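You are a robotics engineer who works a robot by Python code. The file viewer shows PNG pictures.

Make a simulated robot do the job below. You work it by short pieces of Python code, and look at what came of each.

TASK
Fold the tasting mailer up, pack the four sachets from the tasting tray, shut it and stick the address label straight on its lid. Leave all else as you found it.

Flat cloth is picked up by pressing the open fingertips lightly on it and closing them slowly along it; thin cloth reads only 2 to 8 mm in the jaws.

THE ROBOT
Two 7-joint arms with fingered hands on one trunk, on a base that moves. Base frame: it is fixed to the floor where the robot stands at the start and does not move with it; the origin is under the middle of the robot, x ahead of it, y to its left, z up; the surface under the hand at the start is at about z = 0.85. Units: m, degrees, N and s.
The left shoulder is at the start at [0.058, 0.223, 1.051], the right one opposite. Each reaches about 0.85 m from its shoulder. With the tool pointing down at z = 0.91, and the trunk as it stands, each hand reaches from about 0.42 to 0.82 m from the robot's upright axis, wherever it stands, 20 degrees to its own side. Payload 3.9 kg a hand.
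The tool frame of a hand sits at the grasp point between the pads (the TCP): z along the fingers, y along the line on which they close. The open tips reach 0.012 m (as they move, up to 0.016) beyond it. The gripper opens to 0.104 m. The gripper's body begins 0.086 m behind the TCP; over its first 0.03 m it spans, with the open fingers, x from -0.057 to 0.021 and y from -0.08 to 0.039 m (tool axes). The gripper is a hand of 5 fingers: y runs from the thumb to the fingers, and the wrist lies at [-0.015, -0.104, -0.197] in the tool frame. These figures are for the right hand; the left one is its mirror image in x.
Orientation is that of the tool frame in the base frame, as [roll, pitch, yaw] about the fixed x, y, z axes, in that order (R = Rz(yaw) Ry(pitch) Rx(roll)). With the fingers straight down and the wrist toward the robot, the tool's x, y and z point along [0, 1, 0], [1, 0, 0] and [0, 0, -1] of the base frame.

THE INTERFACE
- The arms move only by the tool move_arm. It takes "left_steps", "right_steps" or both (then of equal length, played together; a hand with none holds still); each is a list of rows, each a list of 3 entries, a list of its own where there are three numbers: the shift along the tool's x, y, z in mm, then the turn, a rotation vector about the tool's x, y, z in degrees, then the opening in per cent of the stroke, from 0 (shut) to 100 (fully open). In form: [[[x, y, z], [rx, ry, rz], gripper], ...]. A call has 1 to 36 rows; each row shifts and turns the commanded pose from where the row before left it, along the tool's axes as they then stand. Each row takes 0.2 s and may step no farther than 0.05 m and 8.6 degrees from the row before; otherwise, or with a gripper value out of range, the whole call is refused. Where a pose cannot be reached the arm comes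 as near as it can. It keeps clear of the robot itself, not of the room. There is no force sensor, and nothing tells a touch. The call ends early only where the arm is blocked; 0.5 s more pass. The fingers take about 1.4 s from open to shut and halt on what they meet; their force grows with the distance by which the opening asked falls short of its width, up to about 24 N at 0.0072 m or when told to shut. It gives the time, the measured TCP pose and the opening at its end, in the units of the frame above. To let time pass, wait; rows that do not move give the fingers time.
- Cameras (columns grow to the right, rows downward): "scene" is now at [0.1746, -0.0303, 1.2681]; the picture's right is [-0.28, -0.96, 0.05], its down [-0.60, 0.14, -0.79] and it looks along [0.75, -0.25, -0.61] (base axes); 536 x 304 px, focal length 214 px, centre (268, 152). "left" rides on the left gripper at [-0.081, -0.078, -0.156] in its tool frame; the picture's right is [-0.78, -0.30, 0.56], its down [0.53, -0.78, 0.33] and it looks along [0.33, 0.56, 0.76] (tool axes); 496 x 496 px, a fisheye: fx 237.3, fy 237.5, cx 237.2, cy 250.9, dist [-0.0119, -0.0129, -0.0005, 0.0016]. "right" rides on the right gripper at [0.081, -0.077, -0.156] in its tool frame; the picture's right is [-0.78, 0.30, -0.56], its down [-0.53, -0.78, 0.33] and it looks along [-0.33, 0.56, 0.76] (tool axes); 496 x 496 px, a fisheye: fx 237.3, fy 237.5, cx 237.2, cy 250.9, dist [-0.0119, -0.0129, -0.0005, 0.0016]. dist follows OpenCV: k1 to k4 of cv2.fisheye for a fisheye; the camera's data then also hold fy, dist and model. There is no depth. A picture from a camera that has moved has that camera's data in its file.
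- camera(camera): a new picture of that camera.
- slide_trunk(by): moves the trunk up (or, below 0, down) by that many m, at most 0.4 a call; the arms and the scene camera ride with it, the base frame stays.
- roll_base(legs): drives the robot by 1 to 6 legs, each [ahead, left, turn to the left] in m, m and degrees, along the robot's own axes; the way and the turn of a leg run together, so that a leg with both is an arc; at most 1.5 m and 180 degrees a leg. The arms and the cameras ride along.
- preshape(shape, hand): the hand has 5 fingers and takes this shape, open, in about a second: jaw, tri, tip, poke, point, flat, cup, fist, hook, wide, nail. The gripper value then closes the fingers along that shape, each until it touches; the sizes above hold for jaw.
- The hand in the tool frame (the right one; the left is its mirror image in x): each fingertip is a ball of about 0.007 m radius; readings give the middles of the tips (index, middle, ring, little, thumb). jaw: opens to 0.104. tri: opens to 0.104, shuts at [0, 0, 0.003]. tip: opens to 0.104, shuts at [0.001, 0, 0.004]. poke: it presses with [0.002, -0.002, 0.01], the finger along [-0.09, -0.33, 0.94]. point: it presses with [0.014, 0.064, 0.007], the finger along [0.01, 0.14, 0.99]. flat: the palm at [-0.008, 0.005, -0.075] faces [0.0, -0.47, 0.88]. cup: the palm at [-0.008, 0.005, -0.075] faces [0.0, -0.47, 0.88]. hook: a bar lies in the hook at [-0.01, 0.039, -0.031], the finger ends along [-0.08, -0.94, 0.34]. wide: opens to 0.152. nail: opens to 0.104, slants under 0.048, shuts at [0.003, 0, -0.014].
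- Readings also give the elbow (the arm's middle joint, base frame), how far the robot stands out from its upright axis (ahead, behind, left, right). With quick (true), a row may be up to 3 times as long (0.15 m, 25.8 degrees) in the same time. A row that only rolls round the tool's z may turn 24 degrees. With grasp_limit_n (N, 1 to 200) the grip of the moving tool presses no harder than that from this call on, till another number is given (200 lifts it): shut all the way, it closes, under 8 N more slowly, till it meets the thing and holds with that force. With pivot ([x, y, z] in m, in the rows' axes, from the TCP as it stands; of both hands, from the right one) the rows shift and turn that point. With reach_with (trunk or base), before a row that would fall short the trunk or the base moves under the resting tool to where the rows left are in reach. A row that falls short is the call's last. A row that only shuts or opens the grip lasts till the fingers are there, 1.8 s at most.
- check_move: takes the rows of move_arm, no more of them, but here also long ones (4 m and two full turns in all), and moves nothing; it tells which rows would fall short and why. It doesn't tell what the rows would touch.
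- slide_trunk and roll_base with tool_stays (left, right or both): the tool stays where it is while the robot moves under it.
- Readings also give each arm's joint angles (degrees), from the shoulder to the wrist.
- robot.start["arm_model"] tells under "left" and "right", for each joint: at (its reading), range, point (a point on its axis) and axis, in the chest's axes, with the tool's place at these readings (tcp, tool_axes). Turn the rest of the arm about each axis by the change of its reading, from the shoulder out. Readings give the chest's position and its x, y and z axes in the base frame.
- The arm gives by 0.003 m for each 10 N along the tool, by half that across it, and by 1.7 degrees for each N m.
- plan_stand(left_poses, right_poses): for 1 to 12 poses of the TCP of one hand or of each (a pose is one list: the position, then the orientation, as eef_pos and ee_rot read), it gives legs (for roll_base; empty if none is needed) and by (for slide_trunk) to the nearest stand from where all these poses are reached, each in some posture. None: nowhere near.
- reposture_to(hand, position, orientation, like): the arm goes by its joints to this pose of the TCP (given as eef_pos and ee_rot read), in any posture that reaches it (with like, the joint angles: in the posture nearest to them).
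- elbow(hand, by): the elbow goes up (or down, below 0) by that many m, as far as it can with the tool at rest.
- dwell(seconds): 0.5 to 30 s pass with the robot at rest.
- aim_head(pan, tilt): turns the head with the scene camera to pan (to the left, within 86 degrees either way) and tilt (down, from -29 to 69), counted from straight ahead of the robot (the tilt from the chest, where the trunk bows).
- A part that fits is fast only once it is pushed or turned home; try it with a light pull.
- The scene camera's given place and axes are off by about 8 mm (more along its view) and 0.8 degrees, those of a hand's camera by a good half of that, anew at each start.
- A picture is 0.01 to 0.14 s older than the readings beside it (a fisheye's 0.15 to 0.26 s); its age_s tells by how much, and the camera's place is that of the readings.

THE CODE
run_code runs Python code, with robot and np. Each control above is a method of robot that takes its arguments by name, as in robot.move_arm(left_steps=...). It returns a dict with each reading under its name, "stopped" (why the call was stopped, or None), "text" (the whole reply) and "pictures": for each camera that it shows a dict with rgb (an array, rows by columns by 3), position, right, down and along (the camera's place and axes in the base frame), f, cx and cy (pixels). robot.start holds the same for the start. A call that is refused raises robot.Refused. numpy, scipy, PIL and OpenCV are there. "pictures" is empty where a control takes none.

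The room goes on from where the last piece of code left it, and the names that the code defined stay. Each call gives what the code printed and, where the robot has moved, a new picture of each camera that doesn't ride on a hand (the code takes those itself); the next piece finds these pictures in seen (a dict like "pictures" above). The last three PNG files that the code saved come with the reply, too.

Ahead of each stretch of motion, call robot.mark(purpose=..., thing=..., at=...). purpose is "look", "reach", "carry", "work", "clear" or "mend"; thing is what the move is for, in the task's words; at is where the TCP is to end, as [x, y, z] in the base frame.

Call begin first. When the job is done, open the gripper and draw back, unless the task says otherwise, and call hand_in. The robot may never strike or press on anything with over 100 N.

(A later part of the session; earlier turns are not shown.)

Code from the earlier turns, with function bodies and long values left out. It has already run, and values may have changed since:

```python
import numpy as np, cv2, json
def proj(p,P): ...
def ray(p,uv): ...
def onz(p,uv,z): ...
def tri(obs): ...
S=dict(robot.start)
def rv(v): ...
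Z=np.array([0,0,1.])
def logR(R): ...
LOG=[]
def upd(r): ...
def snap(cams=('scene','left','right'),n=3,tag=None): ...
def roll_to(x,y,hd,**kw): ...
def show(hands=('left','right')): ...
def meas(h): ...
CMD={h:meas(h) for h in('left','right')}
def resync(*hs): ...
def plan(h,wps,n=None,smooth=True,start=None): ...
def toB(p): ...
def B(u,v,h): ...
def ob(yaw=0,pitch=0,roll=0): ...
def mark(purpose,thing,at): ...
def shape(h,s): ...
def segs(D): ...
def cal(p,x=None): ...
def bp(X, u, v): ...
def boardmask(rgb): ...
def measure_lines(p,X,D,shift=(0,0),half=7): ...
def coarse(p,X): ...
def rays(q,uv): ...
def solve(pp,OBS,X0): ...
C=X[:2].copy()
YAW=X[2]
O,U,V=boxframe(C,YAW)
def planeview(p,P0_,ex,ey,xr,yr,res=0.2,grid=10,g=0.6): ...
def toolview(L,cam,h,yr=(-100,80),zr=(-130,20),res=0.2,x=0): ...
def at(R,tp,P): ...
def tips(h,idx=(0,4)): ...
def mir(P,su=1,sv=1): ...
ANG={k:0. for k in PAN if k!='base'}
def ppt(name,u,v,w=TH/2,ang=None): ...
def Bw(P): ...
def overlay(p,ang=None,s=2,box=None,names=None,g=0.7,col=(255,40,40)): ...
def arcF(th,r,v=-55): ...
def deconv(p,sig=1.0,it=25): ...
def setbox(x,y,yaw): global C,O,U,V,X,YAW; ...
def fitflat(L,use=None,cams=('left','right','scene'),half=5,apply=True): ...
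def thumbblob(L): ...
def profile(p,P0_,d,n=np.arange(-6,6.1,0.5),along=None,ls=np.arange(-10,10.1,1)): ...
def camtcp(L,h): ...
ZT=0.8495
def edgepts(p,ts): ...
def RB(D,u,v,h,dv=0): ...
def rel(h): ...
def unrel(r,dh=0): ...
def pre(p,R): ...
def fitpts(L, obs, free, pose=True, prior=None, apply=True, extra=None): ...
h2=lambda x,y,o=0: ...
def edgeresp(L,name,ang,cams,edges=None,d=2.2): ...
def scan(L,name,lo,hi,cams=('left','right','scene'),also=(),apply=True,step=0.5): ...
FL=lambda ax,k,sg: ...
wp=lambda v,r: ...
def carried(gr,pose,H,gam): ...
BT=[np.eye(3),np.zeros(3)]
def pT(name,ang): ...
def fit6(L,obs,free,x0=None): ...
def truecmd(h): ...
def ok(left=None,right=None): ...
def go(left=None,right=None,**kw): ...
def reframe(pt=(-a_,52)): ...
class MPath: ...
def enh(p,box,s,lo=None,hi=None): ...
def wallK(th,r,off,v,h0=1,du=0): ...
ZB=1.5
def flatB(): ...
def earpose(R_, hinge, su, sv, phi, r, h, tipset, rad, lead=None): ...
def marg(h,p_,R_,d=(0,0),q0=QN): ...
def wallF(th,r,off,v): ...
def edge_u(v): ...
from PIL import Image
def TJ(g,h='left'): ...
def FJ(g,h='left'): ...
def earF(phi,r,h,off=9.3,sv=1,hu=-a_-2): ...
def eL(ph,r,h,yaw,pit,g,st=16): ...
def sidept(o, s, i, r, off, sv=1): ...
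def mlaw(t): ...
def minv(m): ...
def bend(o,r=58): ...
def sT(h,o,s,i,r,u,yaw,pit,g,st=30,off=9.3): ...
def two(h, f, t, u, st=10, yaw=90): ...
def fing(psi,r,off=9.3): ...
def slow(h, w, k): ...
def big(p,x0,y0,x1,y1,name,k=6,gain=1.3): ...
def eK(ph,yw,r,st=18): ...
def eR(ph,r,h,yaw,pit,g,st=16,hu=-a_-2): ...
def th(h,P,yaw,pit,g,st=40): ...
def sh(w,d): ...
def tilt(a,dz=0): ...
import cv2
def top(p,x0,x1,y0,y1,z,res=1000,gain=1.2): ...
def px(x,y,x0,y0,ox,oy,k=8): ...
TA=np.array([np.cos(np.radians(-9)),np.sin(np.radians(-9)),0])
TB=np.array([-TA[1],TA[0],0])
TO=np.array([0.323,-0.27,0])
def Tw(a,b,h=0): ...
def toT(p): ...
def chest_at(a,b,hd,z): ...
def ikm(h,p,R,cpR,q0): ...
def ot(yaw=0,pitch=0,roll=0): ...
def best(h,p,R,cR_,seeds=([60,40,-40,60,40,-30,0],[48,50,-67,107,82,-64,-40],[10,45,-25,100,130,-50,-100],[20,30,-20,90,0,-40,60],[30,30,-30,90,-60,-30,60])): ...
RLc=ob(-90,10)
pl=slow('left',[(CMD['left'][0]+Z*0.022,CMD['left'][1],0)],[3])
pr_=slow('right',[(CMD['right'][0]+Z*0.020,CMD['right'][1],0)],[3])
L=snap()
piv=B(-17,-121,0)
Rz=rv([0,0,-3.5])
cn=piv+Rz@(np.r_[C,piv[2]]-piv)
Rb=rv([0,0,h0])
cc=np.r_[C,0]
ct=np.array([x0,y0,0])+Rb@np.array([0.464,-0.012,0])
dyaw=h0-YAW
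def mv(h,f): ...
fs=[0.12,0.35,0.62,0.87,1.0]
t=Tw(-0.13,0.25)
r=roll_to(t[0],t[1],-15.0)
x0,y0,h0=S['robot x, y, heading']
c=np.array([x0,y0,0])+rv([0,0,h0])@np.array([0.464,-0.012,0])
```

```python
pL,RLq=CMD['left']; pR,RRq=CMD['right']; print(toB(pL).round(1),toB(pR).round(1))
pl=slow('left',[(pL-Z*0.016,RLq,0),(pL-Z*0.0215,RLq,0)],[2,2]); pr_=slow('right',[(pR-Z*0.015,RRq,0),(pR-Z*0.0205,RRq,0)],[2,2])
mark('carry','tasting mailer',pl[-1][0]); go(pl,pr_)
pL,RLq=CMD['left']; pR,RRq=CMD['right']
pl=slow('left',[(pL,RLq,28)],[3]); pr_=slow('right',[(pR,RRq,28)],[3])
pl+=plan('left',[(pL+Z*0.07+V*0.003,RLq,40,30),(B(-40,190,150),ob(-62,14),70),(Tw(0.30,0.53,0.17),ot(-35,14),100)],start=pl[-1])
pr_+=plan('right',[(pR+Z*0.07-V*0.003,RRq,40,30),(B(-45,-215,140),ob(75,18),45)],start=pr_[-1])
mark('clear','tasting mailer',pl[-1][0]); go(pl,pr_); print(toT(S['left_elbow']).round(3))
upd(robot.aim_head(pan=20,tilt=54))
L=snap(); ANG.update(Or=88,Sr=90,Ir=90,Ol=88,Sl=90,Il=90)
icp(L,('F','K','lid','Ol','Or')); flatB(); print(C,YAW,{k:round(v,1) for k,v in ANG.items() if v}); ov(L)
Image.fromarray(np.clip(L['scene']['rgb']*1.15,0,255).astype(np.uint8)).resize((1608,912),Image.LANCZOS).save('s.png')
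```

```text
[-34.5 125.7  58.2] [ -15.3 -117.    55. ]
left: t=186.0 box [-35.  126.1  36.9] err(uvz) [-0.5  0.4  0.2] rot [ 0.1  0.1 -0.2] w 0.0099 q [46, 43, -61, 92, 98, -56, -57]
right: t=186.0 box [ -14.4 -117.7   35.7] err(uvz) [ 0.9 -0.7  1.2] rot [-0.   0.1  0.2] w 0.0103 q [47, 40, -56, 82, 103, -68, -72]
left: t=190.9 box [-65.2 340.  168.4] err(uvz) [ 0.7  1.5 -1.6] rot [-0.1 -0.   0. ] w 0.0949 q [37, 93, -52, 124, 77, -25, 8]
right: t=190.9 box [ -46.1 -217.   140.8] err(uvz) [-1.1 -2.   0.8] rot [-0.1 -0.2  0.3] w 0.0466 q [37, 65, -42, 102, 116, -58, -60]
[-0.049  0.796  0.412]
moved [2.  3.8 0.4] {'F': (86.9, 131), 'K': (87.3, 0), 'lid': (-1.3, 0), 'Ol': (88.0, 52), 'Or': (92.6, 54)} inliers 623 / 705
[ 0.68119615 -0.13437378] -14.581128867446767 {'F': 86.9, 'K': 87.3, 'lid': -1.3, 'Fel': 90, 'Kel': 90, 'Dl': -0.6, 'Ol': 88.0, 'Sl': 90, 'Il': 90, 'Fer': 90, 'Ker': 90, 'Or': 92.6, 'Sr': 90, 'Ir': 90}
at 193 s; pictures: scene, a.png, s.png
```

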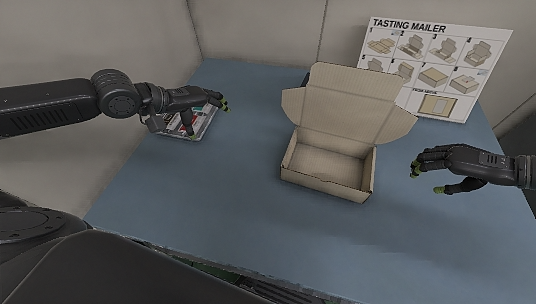

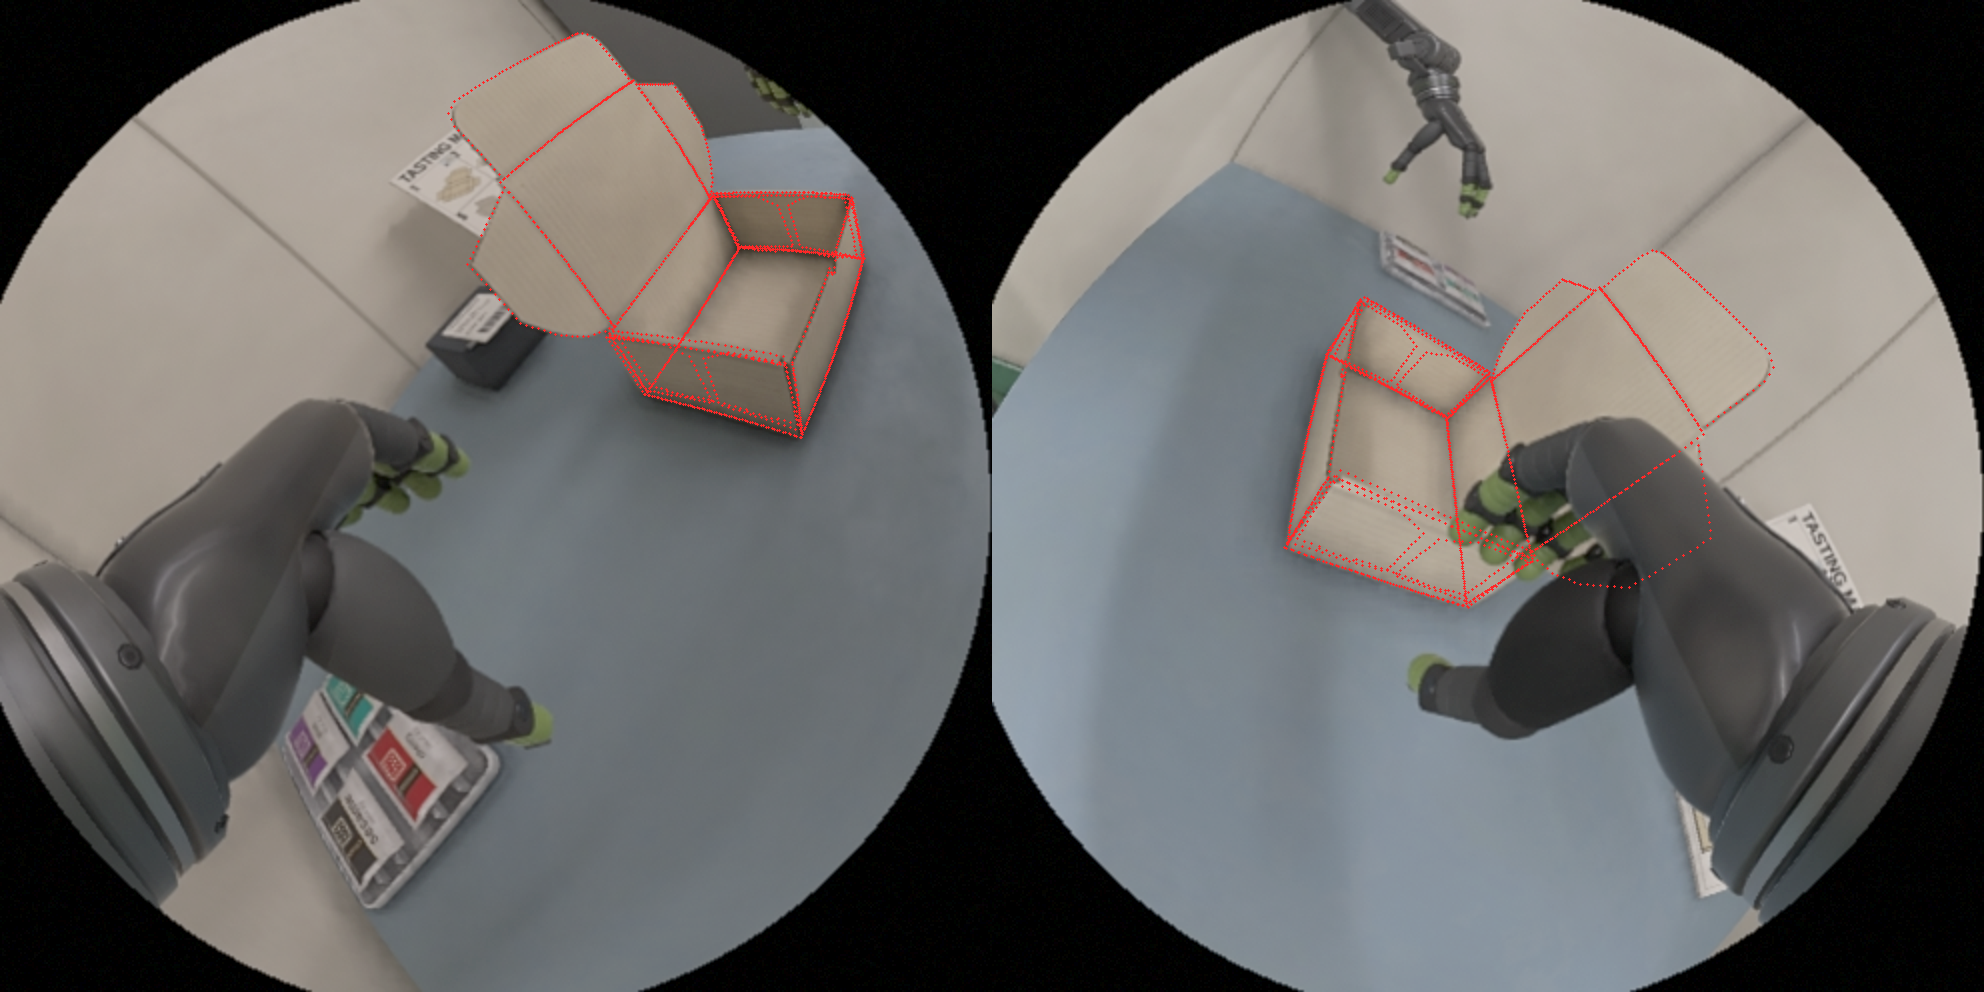

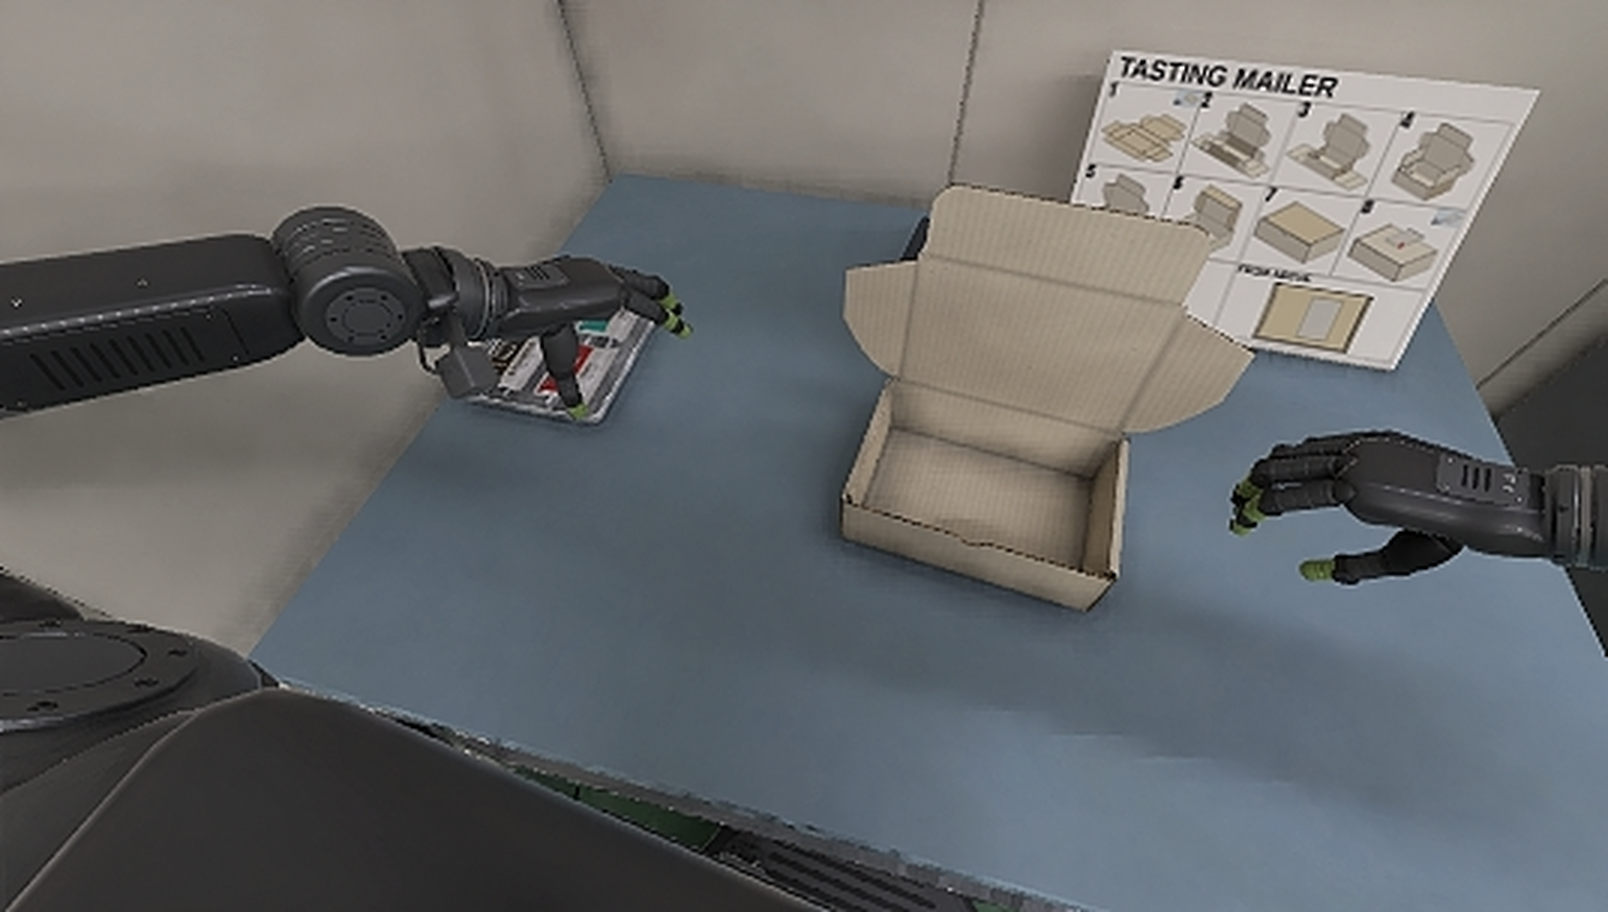

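```python
print(S['stands out'],toT(S['left_elbow']).round(3))
ps=cal(L['scene'])
def s3(x,y): return np.array([(x+0.5)/3-0.5,(y+0.5)/3-0.5])
for q in ((612,178),(250,655),(440,410)): print('table edge',toT(onz(ps,s3(*q),ZT)).round(3))
pl_=cal(L['left'])
for q in ((360,905),(415,985)): print('table edge (left cam)',toT(onz(pl_,h2(*q,0),ZT)).round(3))
# room corner: bearings from two stands
def bearing(p,uv): d=np.array(ray(p,uv)); d=d[-1] if d.ndim>1 else d; return toT(p['position'])[:2],np.array([d@TA,d@TB])
o1,d1=bearing(ps,s3(560,5)); o1b,d1b=bearing(ps,s3(605,165))
p26=cal(LOG[31]['scene']); o2,d2=bearing(p26,s3(285,2))
for d in (d1,d1b):
    t=np.linalg.solve(np.array([d,-d2]).T,o2-o1); print('corner',(o1+d*t[0]).round(3))
def topT(p,a0,a1,b0,b1,h,res=4000,gain=1.3,st=0.02):
    xs=np.arange(a1,a0,-1/res); ys=np.arange(b1,b0,-1/res)
    Xg,Yg=np.meshgrid(xs,ys,indexing='ij'); P=(TO+Xg[...,None]*TA+Yg[...,None]*TB+Z*(ZT+h)).reshape(-1,3)
    uv=np.array(proj(cal(p),P)).reshape(len(xs),len(ys),-1)[...,:2].astype(np.float32)
    im=np.ascontiguousarray(cv2.remap(np.clip(p['rgb']*gain,0,255).astype(np.uint8),uv[...,0],uv[...,1],cv2.INTER_CUBIC))
    for x in np.arange(np.ceil(a0/st)*st,a1,st):
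        r=int(round((a1-x)*res)); cv2.putText(im,f'{x:.2f}',(2,r+4),0,0.45,(255,255,0),1)
        for y in np.arange(np.ceil(b0/st)*st,b1,st): cv2.circle(im,(int(round((b1-y)*res)),r),1,(255,255,0),-1)
    for y in np.arange(np.ceil(b0/st)*st,b1,st): cv2.putText(im,f'{y:.2f}',(int(round((b1-y)*res))-15,14),0,0.45,(255,255,0),1)
    return im
LT1=L
Image.fromarray(np.hstack([topT(L['left'],0.31,0.59,0.60,0.84,0.022),topT(LOG[0]['scene'],0.31,0.59,0.60,0.84,0.022)])).save('t.png')
big(L['left'],125,325,265,465,'b.png',k=8,gain=1.4)
```

```text
[0.479, 0.321, 0.618, 0.59] [-0.049  0.796  0.412]
table edge [0.848 0.841 0.   ]
table edge [0.013 0.833 0.   ]
table edge [0.324 0.831 0.   ]
table edge (left cam) [0.366 0.839 0.   ]
table edge (left cam) [0.269 0.841 0.   ]
corner [0.933 0.902]
corner [0.923 0.895]
at 193 s; pictures: t.png, b.png
```

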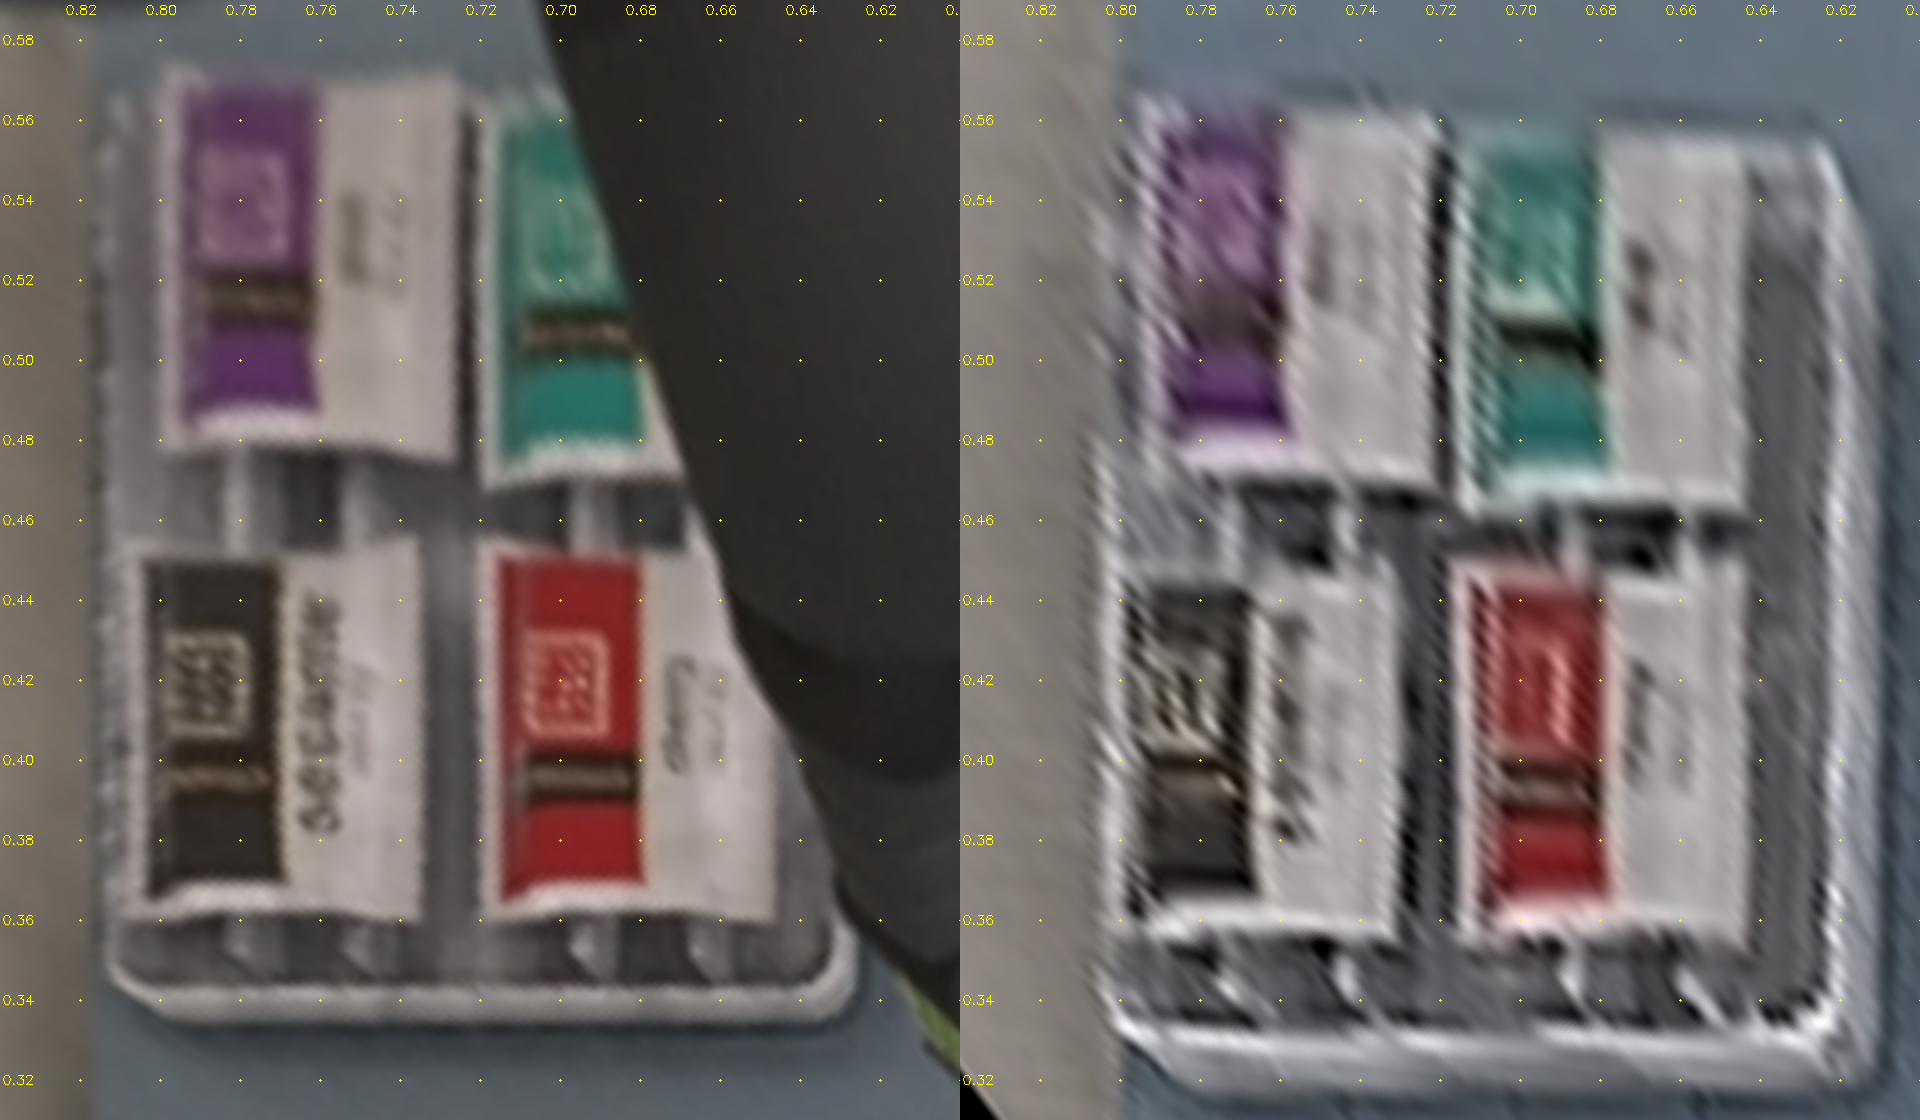

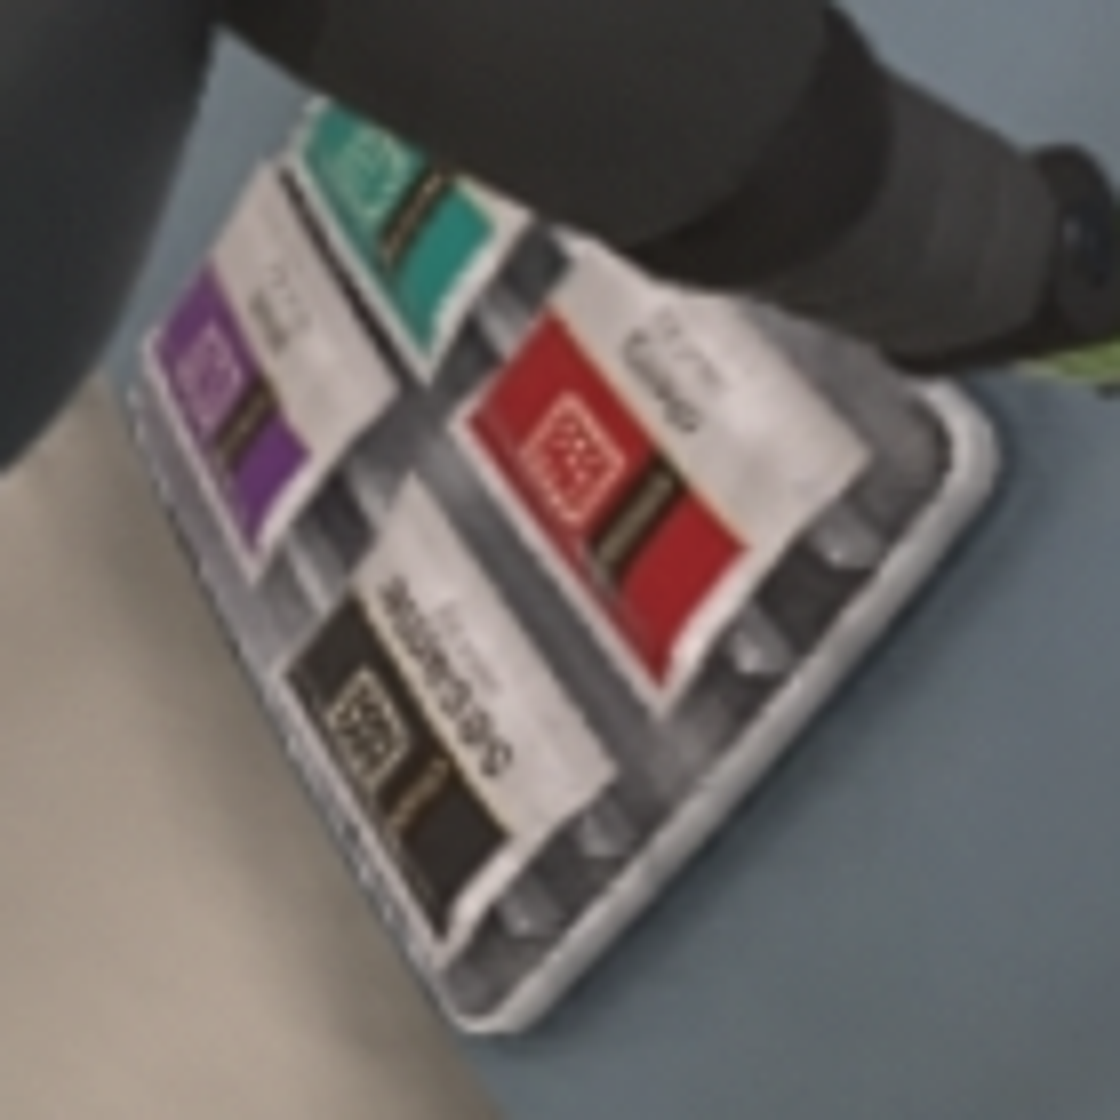

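```python
mark('reach','red sachet',Tw(0.407,0.678,0.02))
shape('left','tip')
pl=plan('left',[(Tw(0.36,0.63,0.13),ot(-10,6),100),(Tw(0.405,0.678,0.075),ot(0,0),100)])
go(left=pl); print(toT(S['left_elbow']).round(3),S['stands out'])
L=snap(); LT2=L
Image.fromarray(np.hstack([topT(L['left'],0.31,0.59,0.60,0.84,0.020),topT(LT1['left'],0.31,0.59,0.60,0.84,0.020)])).save('t.png')
big(L['left'],90,170,330,410,'b.png',k=5,gain=1.4)
```

```text
left tip 0.0974 [[-0.0012, 0.0582, 0.0017], [0.0094, -0.0026, -0.0415], [0.0252, -0.0067, -0.0522], [0.0378, -0.0092, -0.0558], [-0.0006, -0.0602, 0.0004]]
left: t=196.0 box [ 24.4 493.2  73.4] err(uvz) [-0.2  0.5 -1.6] rot [-0.3 -0.   0.1] w 0.0974 q [44, 74, -56, 90, 62, -44, 28]
[0.015 0.771 0.337] [0.556, 0.321, 0.598, 0.591]
at 197 s; pictures: scene, t.png, b.png
```

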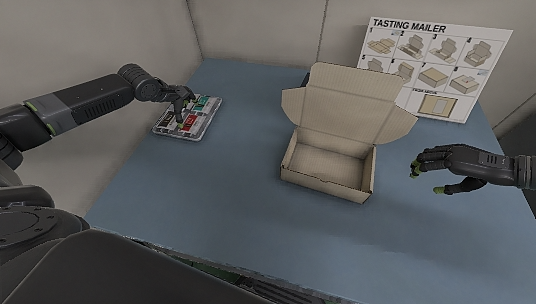

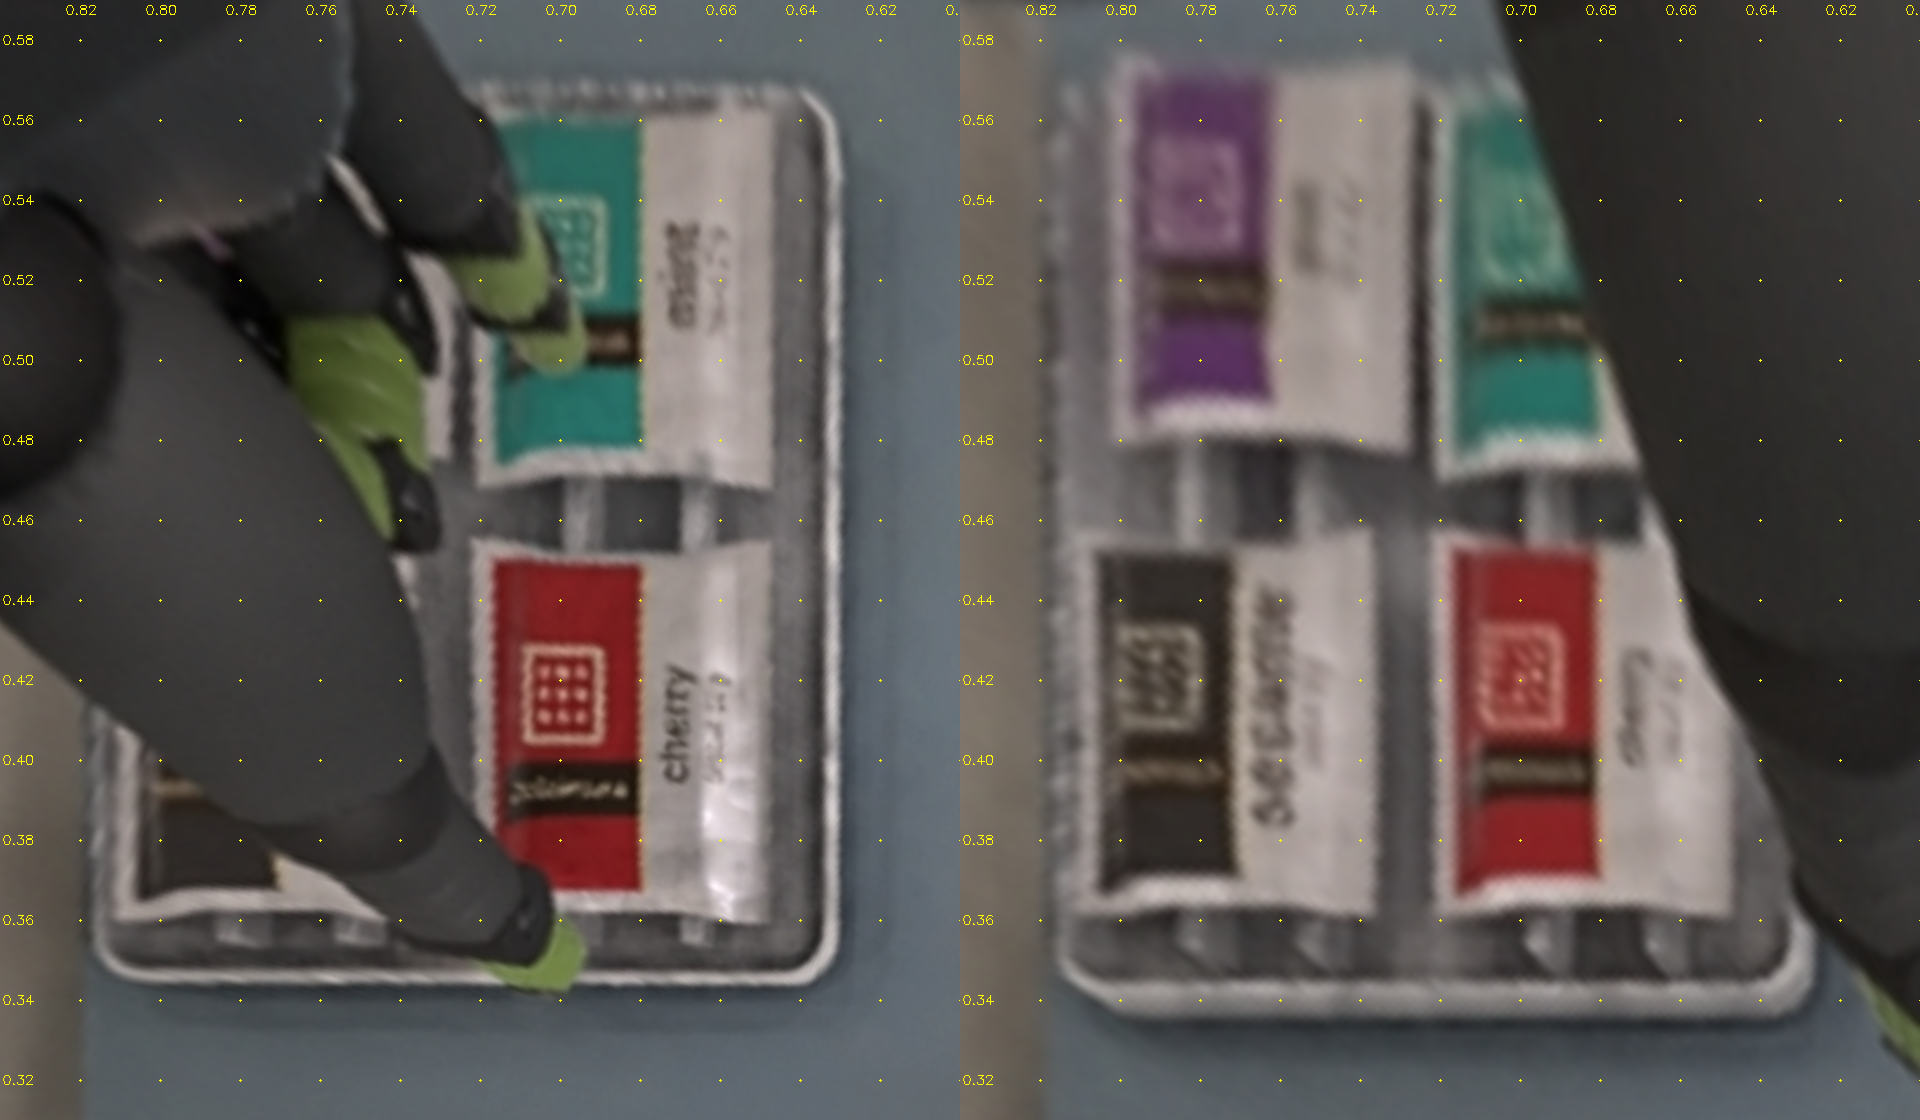

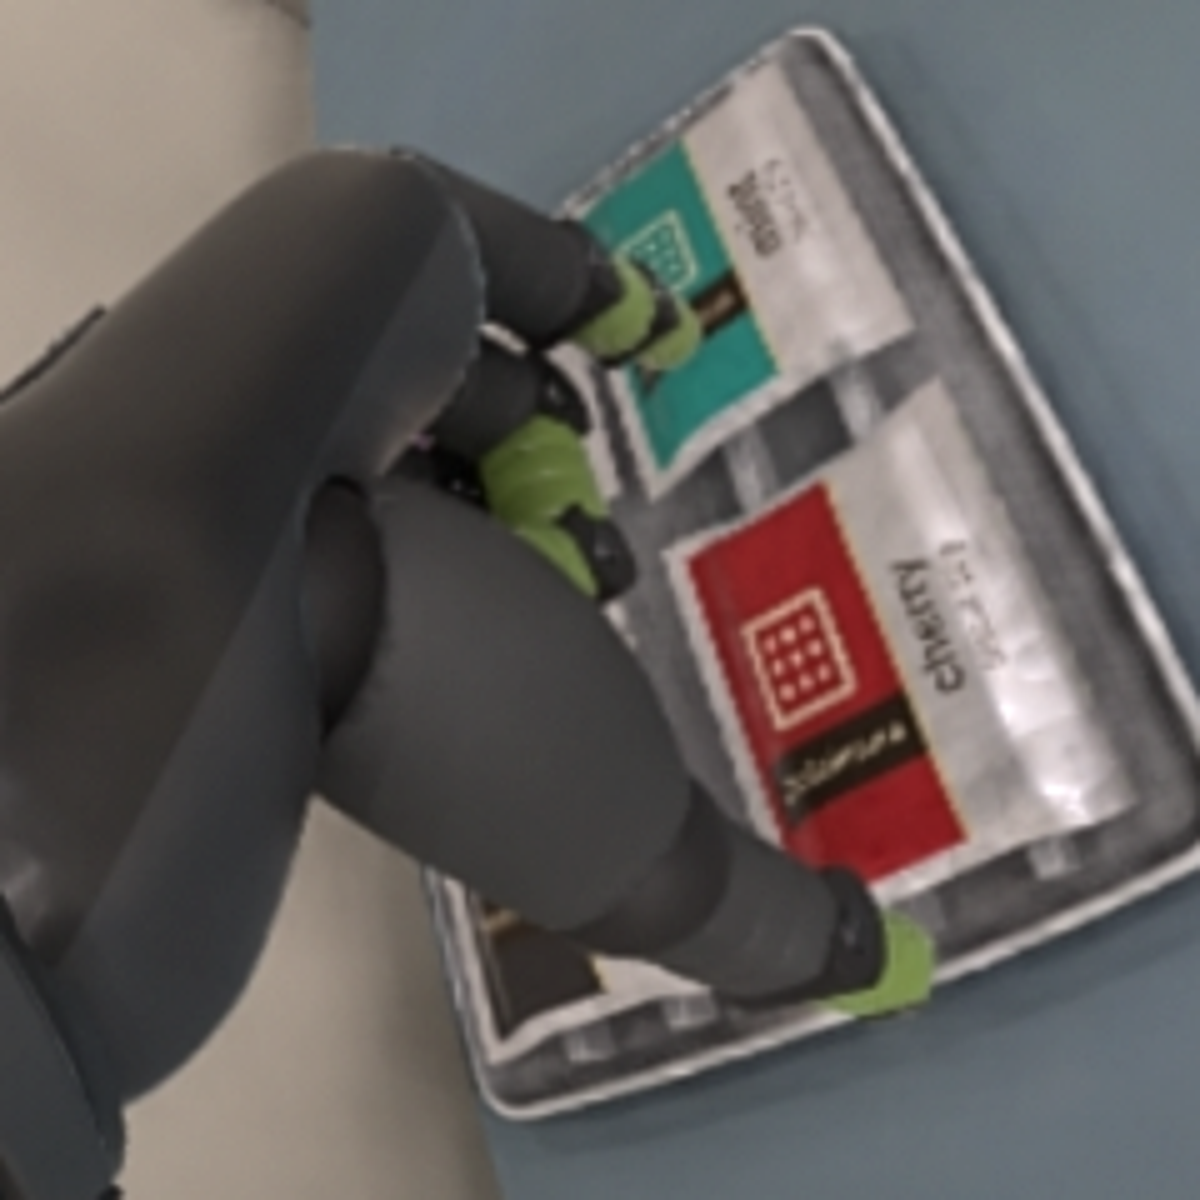

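```python
c2=cal(LT2['left']); c1=cal(LT1['left'])
def o2p(c,x,y,h=0.020,a1=0.59,b1=0.84,res=4000): return np.array(proj(c,Tw(a1-y/res,b1-x/res,h)[None])).ravel()[:2]
for n,a,b in (('red NR',(768,920),(1733,912)),('red FL',(472,538),(1432,530)),('green NL',(476,487),(1437,480)),('dark NL',(115,918),(1077,915)),('logo',(563,694),(1520,676)),('rail end',(697,942),(1665,950)),('rail end2',(235,942),(1193,950)),('rim front',(700,977),(1672,988)),('rim right',(832,900),(1795,912)),('red mid near edge',(640,912),(1598,905))):
    r=tri([(c2,o2p(c2,*a)),(c1,o2p(c1,b[0]-960,b[1]))]); print(n,(toT(r[0])*1000).round(1),np.round(r[1],1).tolist())
print(toT(LT2['left']['position']),toT(LT1['left']['position']))
p,R=meas('left'); T=np.array(S['left_fingertips']); print([(toT(p+R@t)*1000).round(1) for t in T[[0,4]]])
```

```text
red NR [359.8 646.5  22.8] [[0.8, -0.7], [-0.3, 0.5]]
red FL [452.6 719.   24.7] [[0.2, -0.1], [-0.1, 0.1]]
green NL [465.3 718.1  24.4] [[0.2, -0.1], [-0.1, 0.1]]
dark NL [360.2 809.4  21.6] [[0.1, -0.0], [-0.1, 0.0]]
logo [412.7 694.7  29.1] [[0.2, -0.1], [-0.1, 0.1]]
rail end [355.2 666.3  15.9] [[0.6, -0.5], [-0.2, 0.4]]
rail end2 [355.  784.9  16.2] [[-0.2, 0.1], [0.1, -0.1]]
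rim front [346.4 665.7  14.4] [[0.9, -0.7], [-0.4, 0.6]]
rim right [365.9 633.   14.6] [[-0.2, 0.2], [0.0, -0.1]]
red mid near edge [361.5 678.8  23.2] [[-0.0, 0.0], [0.0, -0.0]]
[0.32893553 0.59842445 0.2289    ] [0.16241585 0.52983053 0.3016    ]
[array([463. , 678.4,  71.6]), array([345.7, 678.2,  72.3])]
at 197 s; pictures: none, as the robot has not moved
```

```python
R0=ot(0,0)
def pick(a,b,yaw=0,g=95,h=0.025,name='sachet'):
    R=ot(yaw,0); P=Tw(a,b,h)
    mark('reach',name,P)
    go(left=slow('left',[(P+Z*0.014,R,g),(P,R,g)],[2,2]))
    go(left=slow('left',[(P,R,70)],[1]),grasp_limit_n=5); print('width',S['left_gripper_width']); tips('left')
pick(0.4065,0.6815,name='red sachet')
mark('carry','red sachet',B(-5,-42,25))
go(left=slow('left',[(Tw(0.405,0.681,0.040),R0,70),(Tw(0.40,0.678,0.075),R0,70)],[2,2])); tips('left')
L=snap(); big(L['left'],90,170,330,410,'b.png',k=5,gain=1.4); big(L['right'],150,60,290,200,'c.png',k=7,gain=1.2)
```

```text
left: t=198.2 box [ 26.7 498.3  23.8] err(uvz) [ 0.9  2.  -1.2] rot [-0.3 -0.   0.1] w 0.0986 q [40, 71, -58, 85, 60, -38, 27]
left: t=199.4 box [ 26.8 498.4  24. ] err(uvz) [ 1.  2. -1.] rot [-0.3 -0.1  0.1] w 0.0878 q [40, 71, -58, 85, 60, -38, 27]
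width 0.0878
    left idx tool [-0.5 48.5  5. ] box [ 75.1 502.7  19.1]
    left thumb tool [ -0.2 -51.1   2.8] box [-24.  493.1  21.1]
left: t=200.6 box [ 19.6 493.   74.3] err(uvz) [-0.   0.7 -0.7] rot [-0.2 -0.1  0.1] w 0.0868 q [42, 75, -55, 91, 62, -44, 28]
    left idx tool [-0.2 48.2  4.9] box [ 67.6 497.5  69.5]
    left thumb tool [ -0.6 -49.1   2.8] box [-29.2 487.5  71.4]
at 201 s; pictures: scene, b.png, c.png
```

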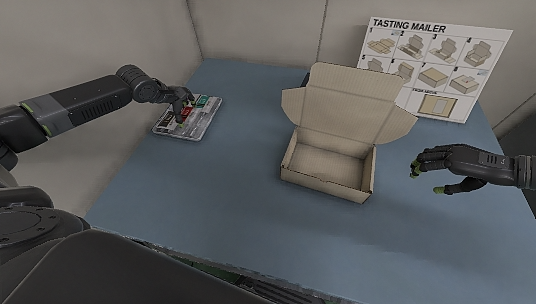

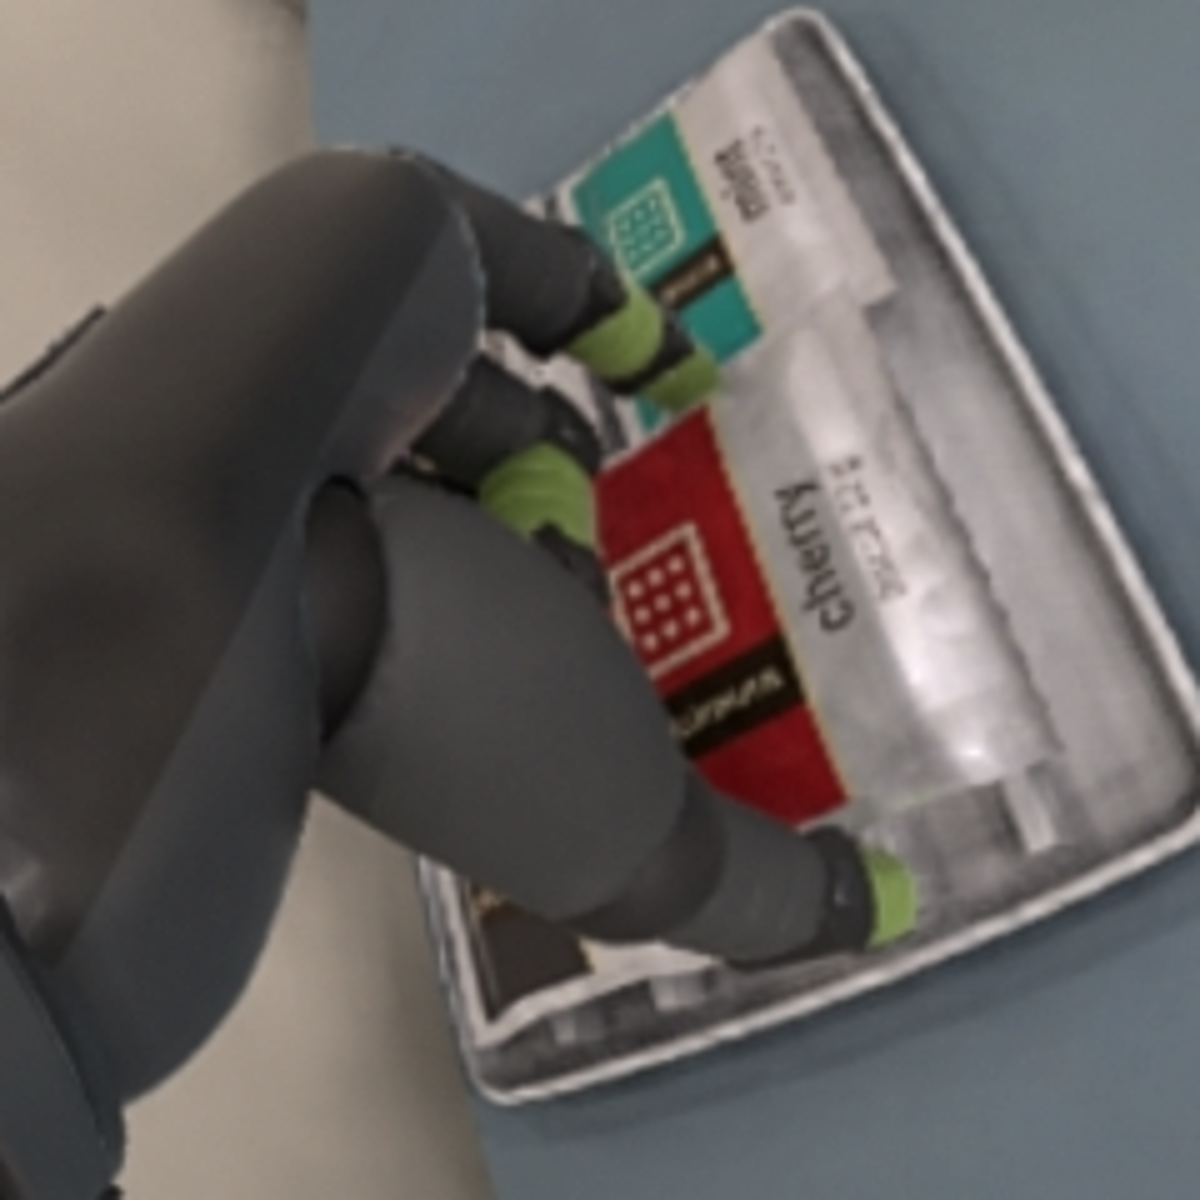

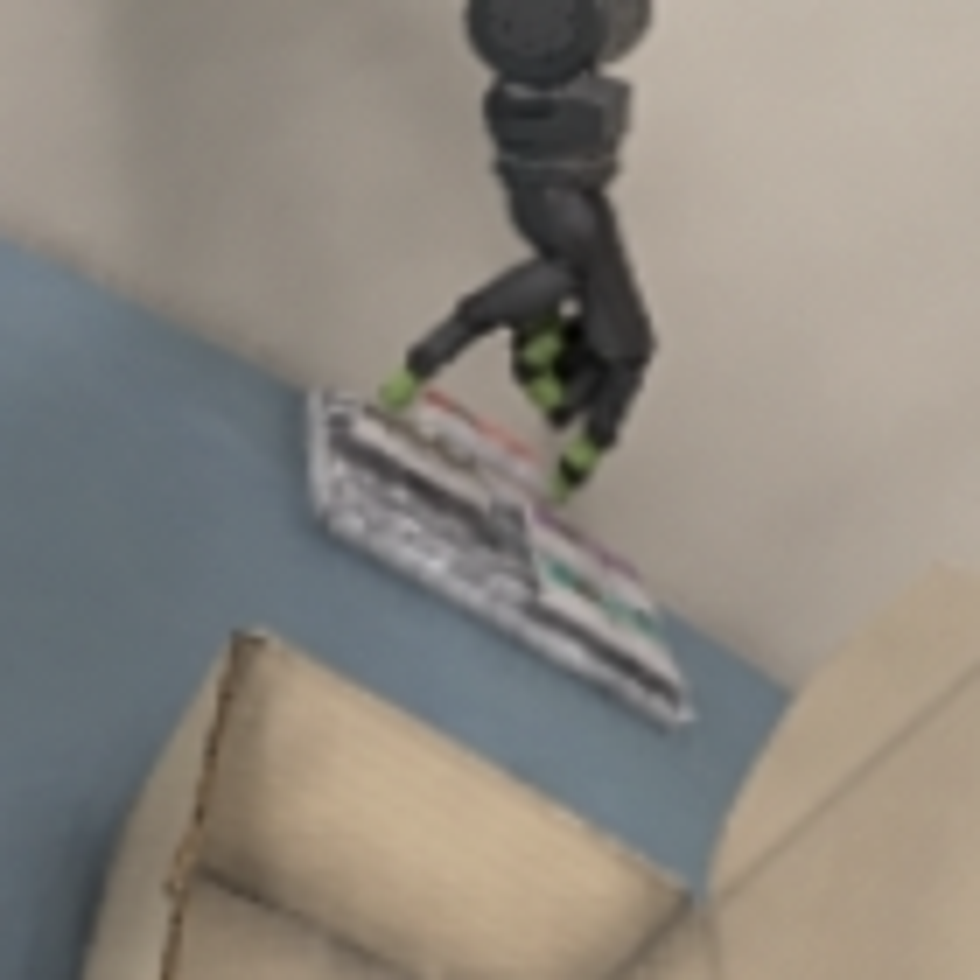

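```python
RP=ob(-90,0)
def carry_to(u,v,h,name,v_in=None):
    v_in=v if v_in is None else v_in
    pl=plan('left',[(Tw(0.375,0.57,0.125),ot(-22,4),70,46),(Tw(0.345,0.42,0.135),ot(-58,4),70,46),(B(u,v_in+12,120),RP,70,46),(B(u,v_in,75),RP,70,35),(B(u,v_in,h+14),RP,70,30),(B(u,v,h),RP,70,10)])
    mark('carry',name,pl[-1][0]); go(left=pl)
carry_to(0,-48,18,'red sachet'); tips('left')
L=snap(); ov(L)
```

```text
left: t=205.9 box [  0.5 -47.5  20.8] err(uvz) [0.5 0.5 2.8] rot [-0.5  0.1 -0. ] w 0.0864 q [56, 13, -70, 72, 80, -60, -44]
    left idx tool [ 0.1 46.8  4.5] box [  0.6 -94.4  16.7]
    left thumb tool [ -0.6 -49.1   2.8] box [-0.1  1.5 17.6]
at 206 s; pictures: scene, a.png
```

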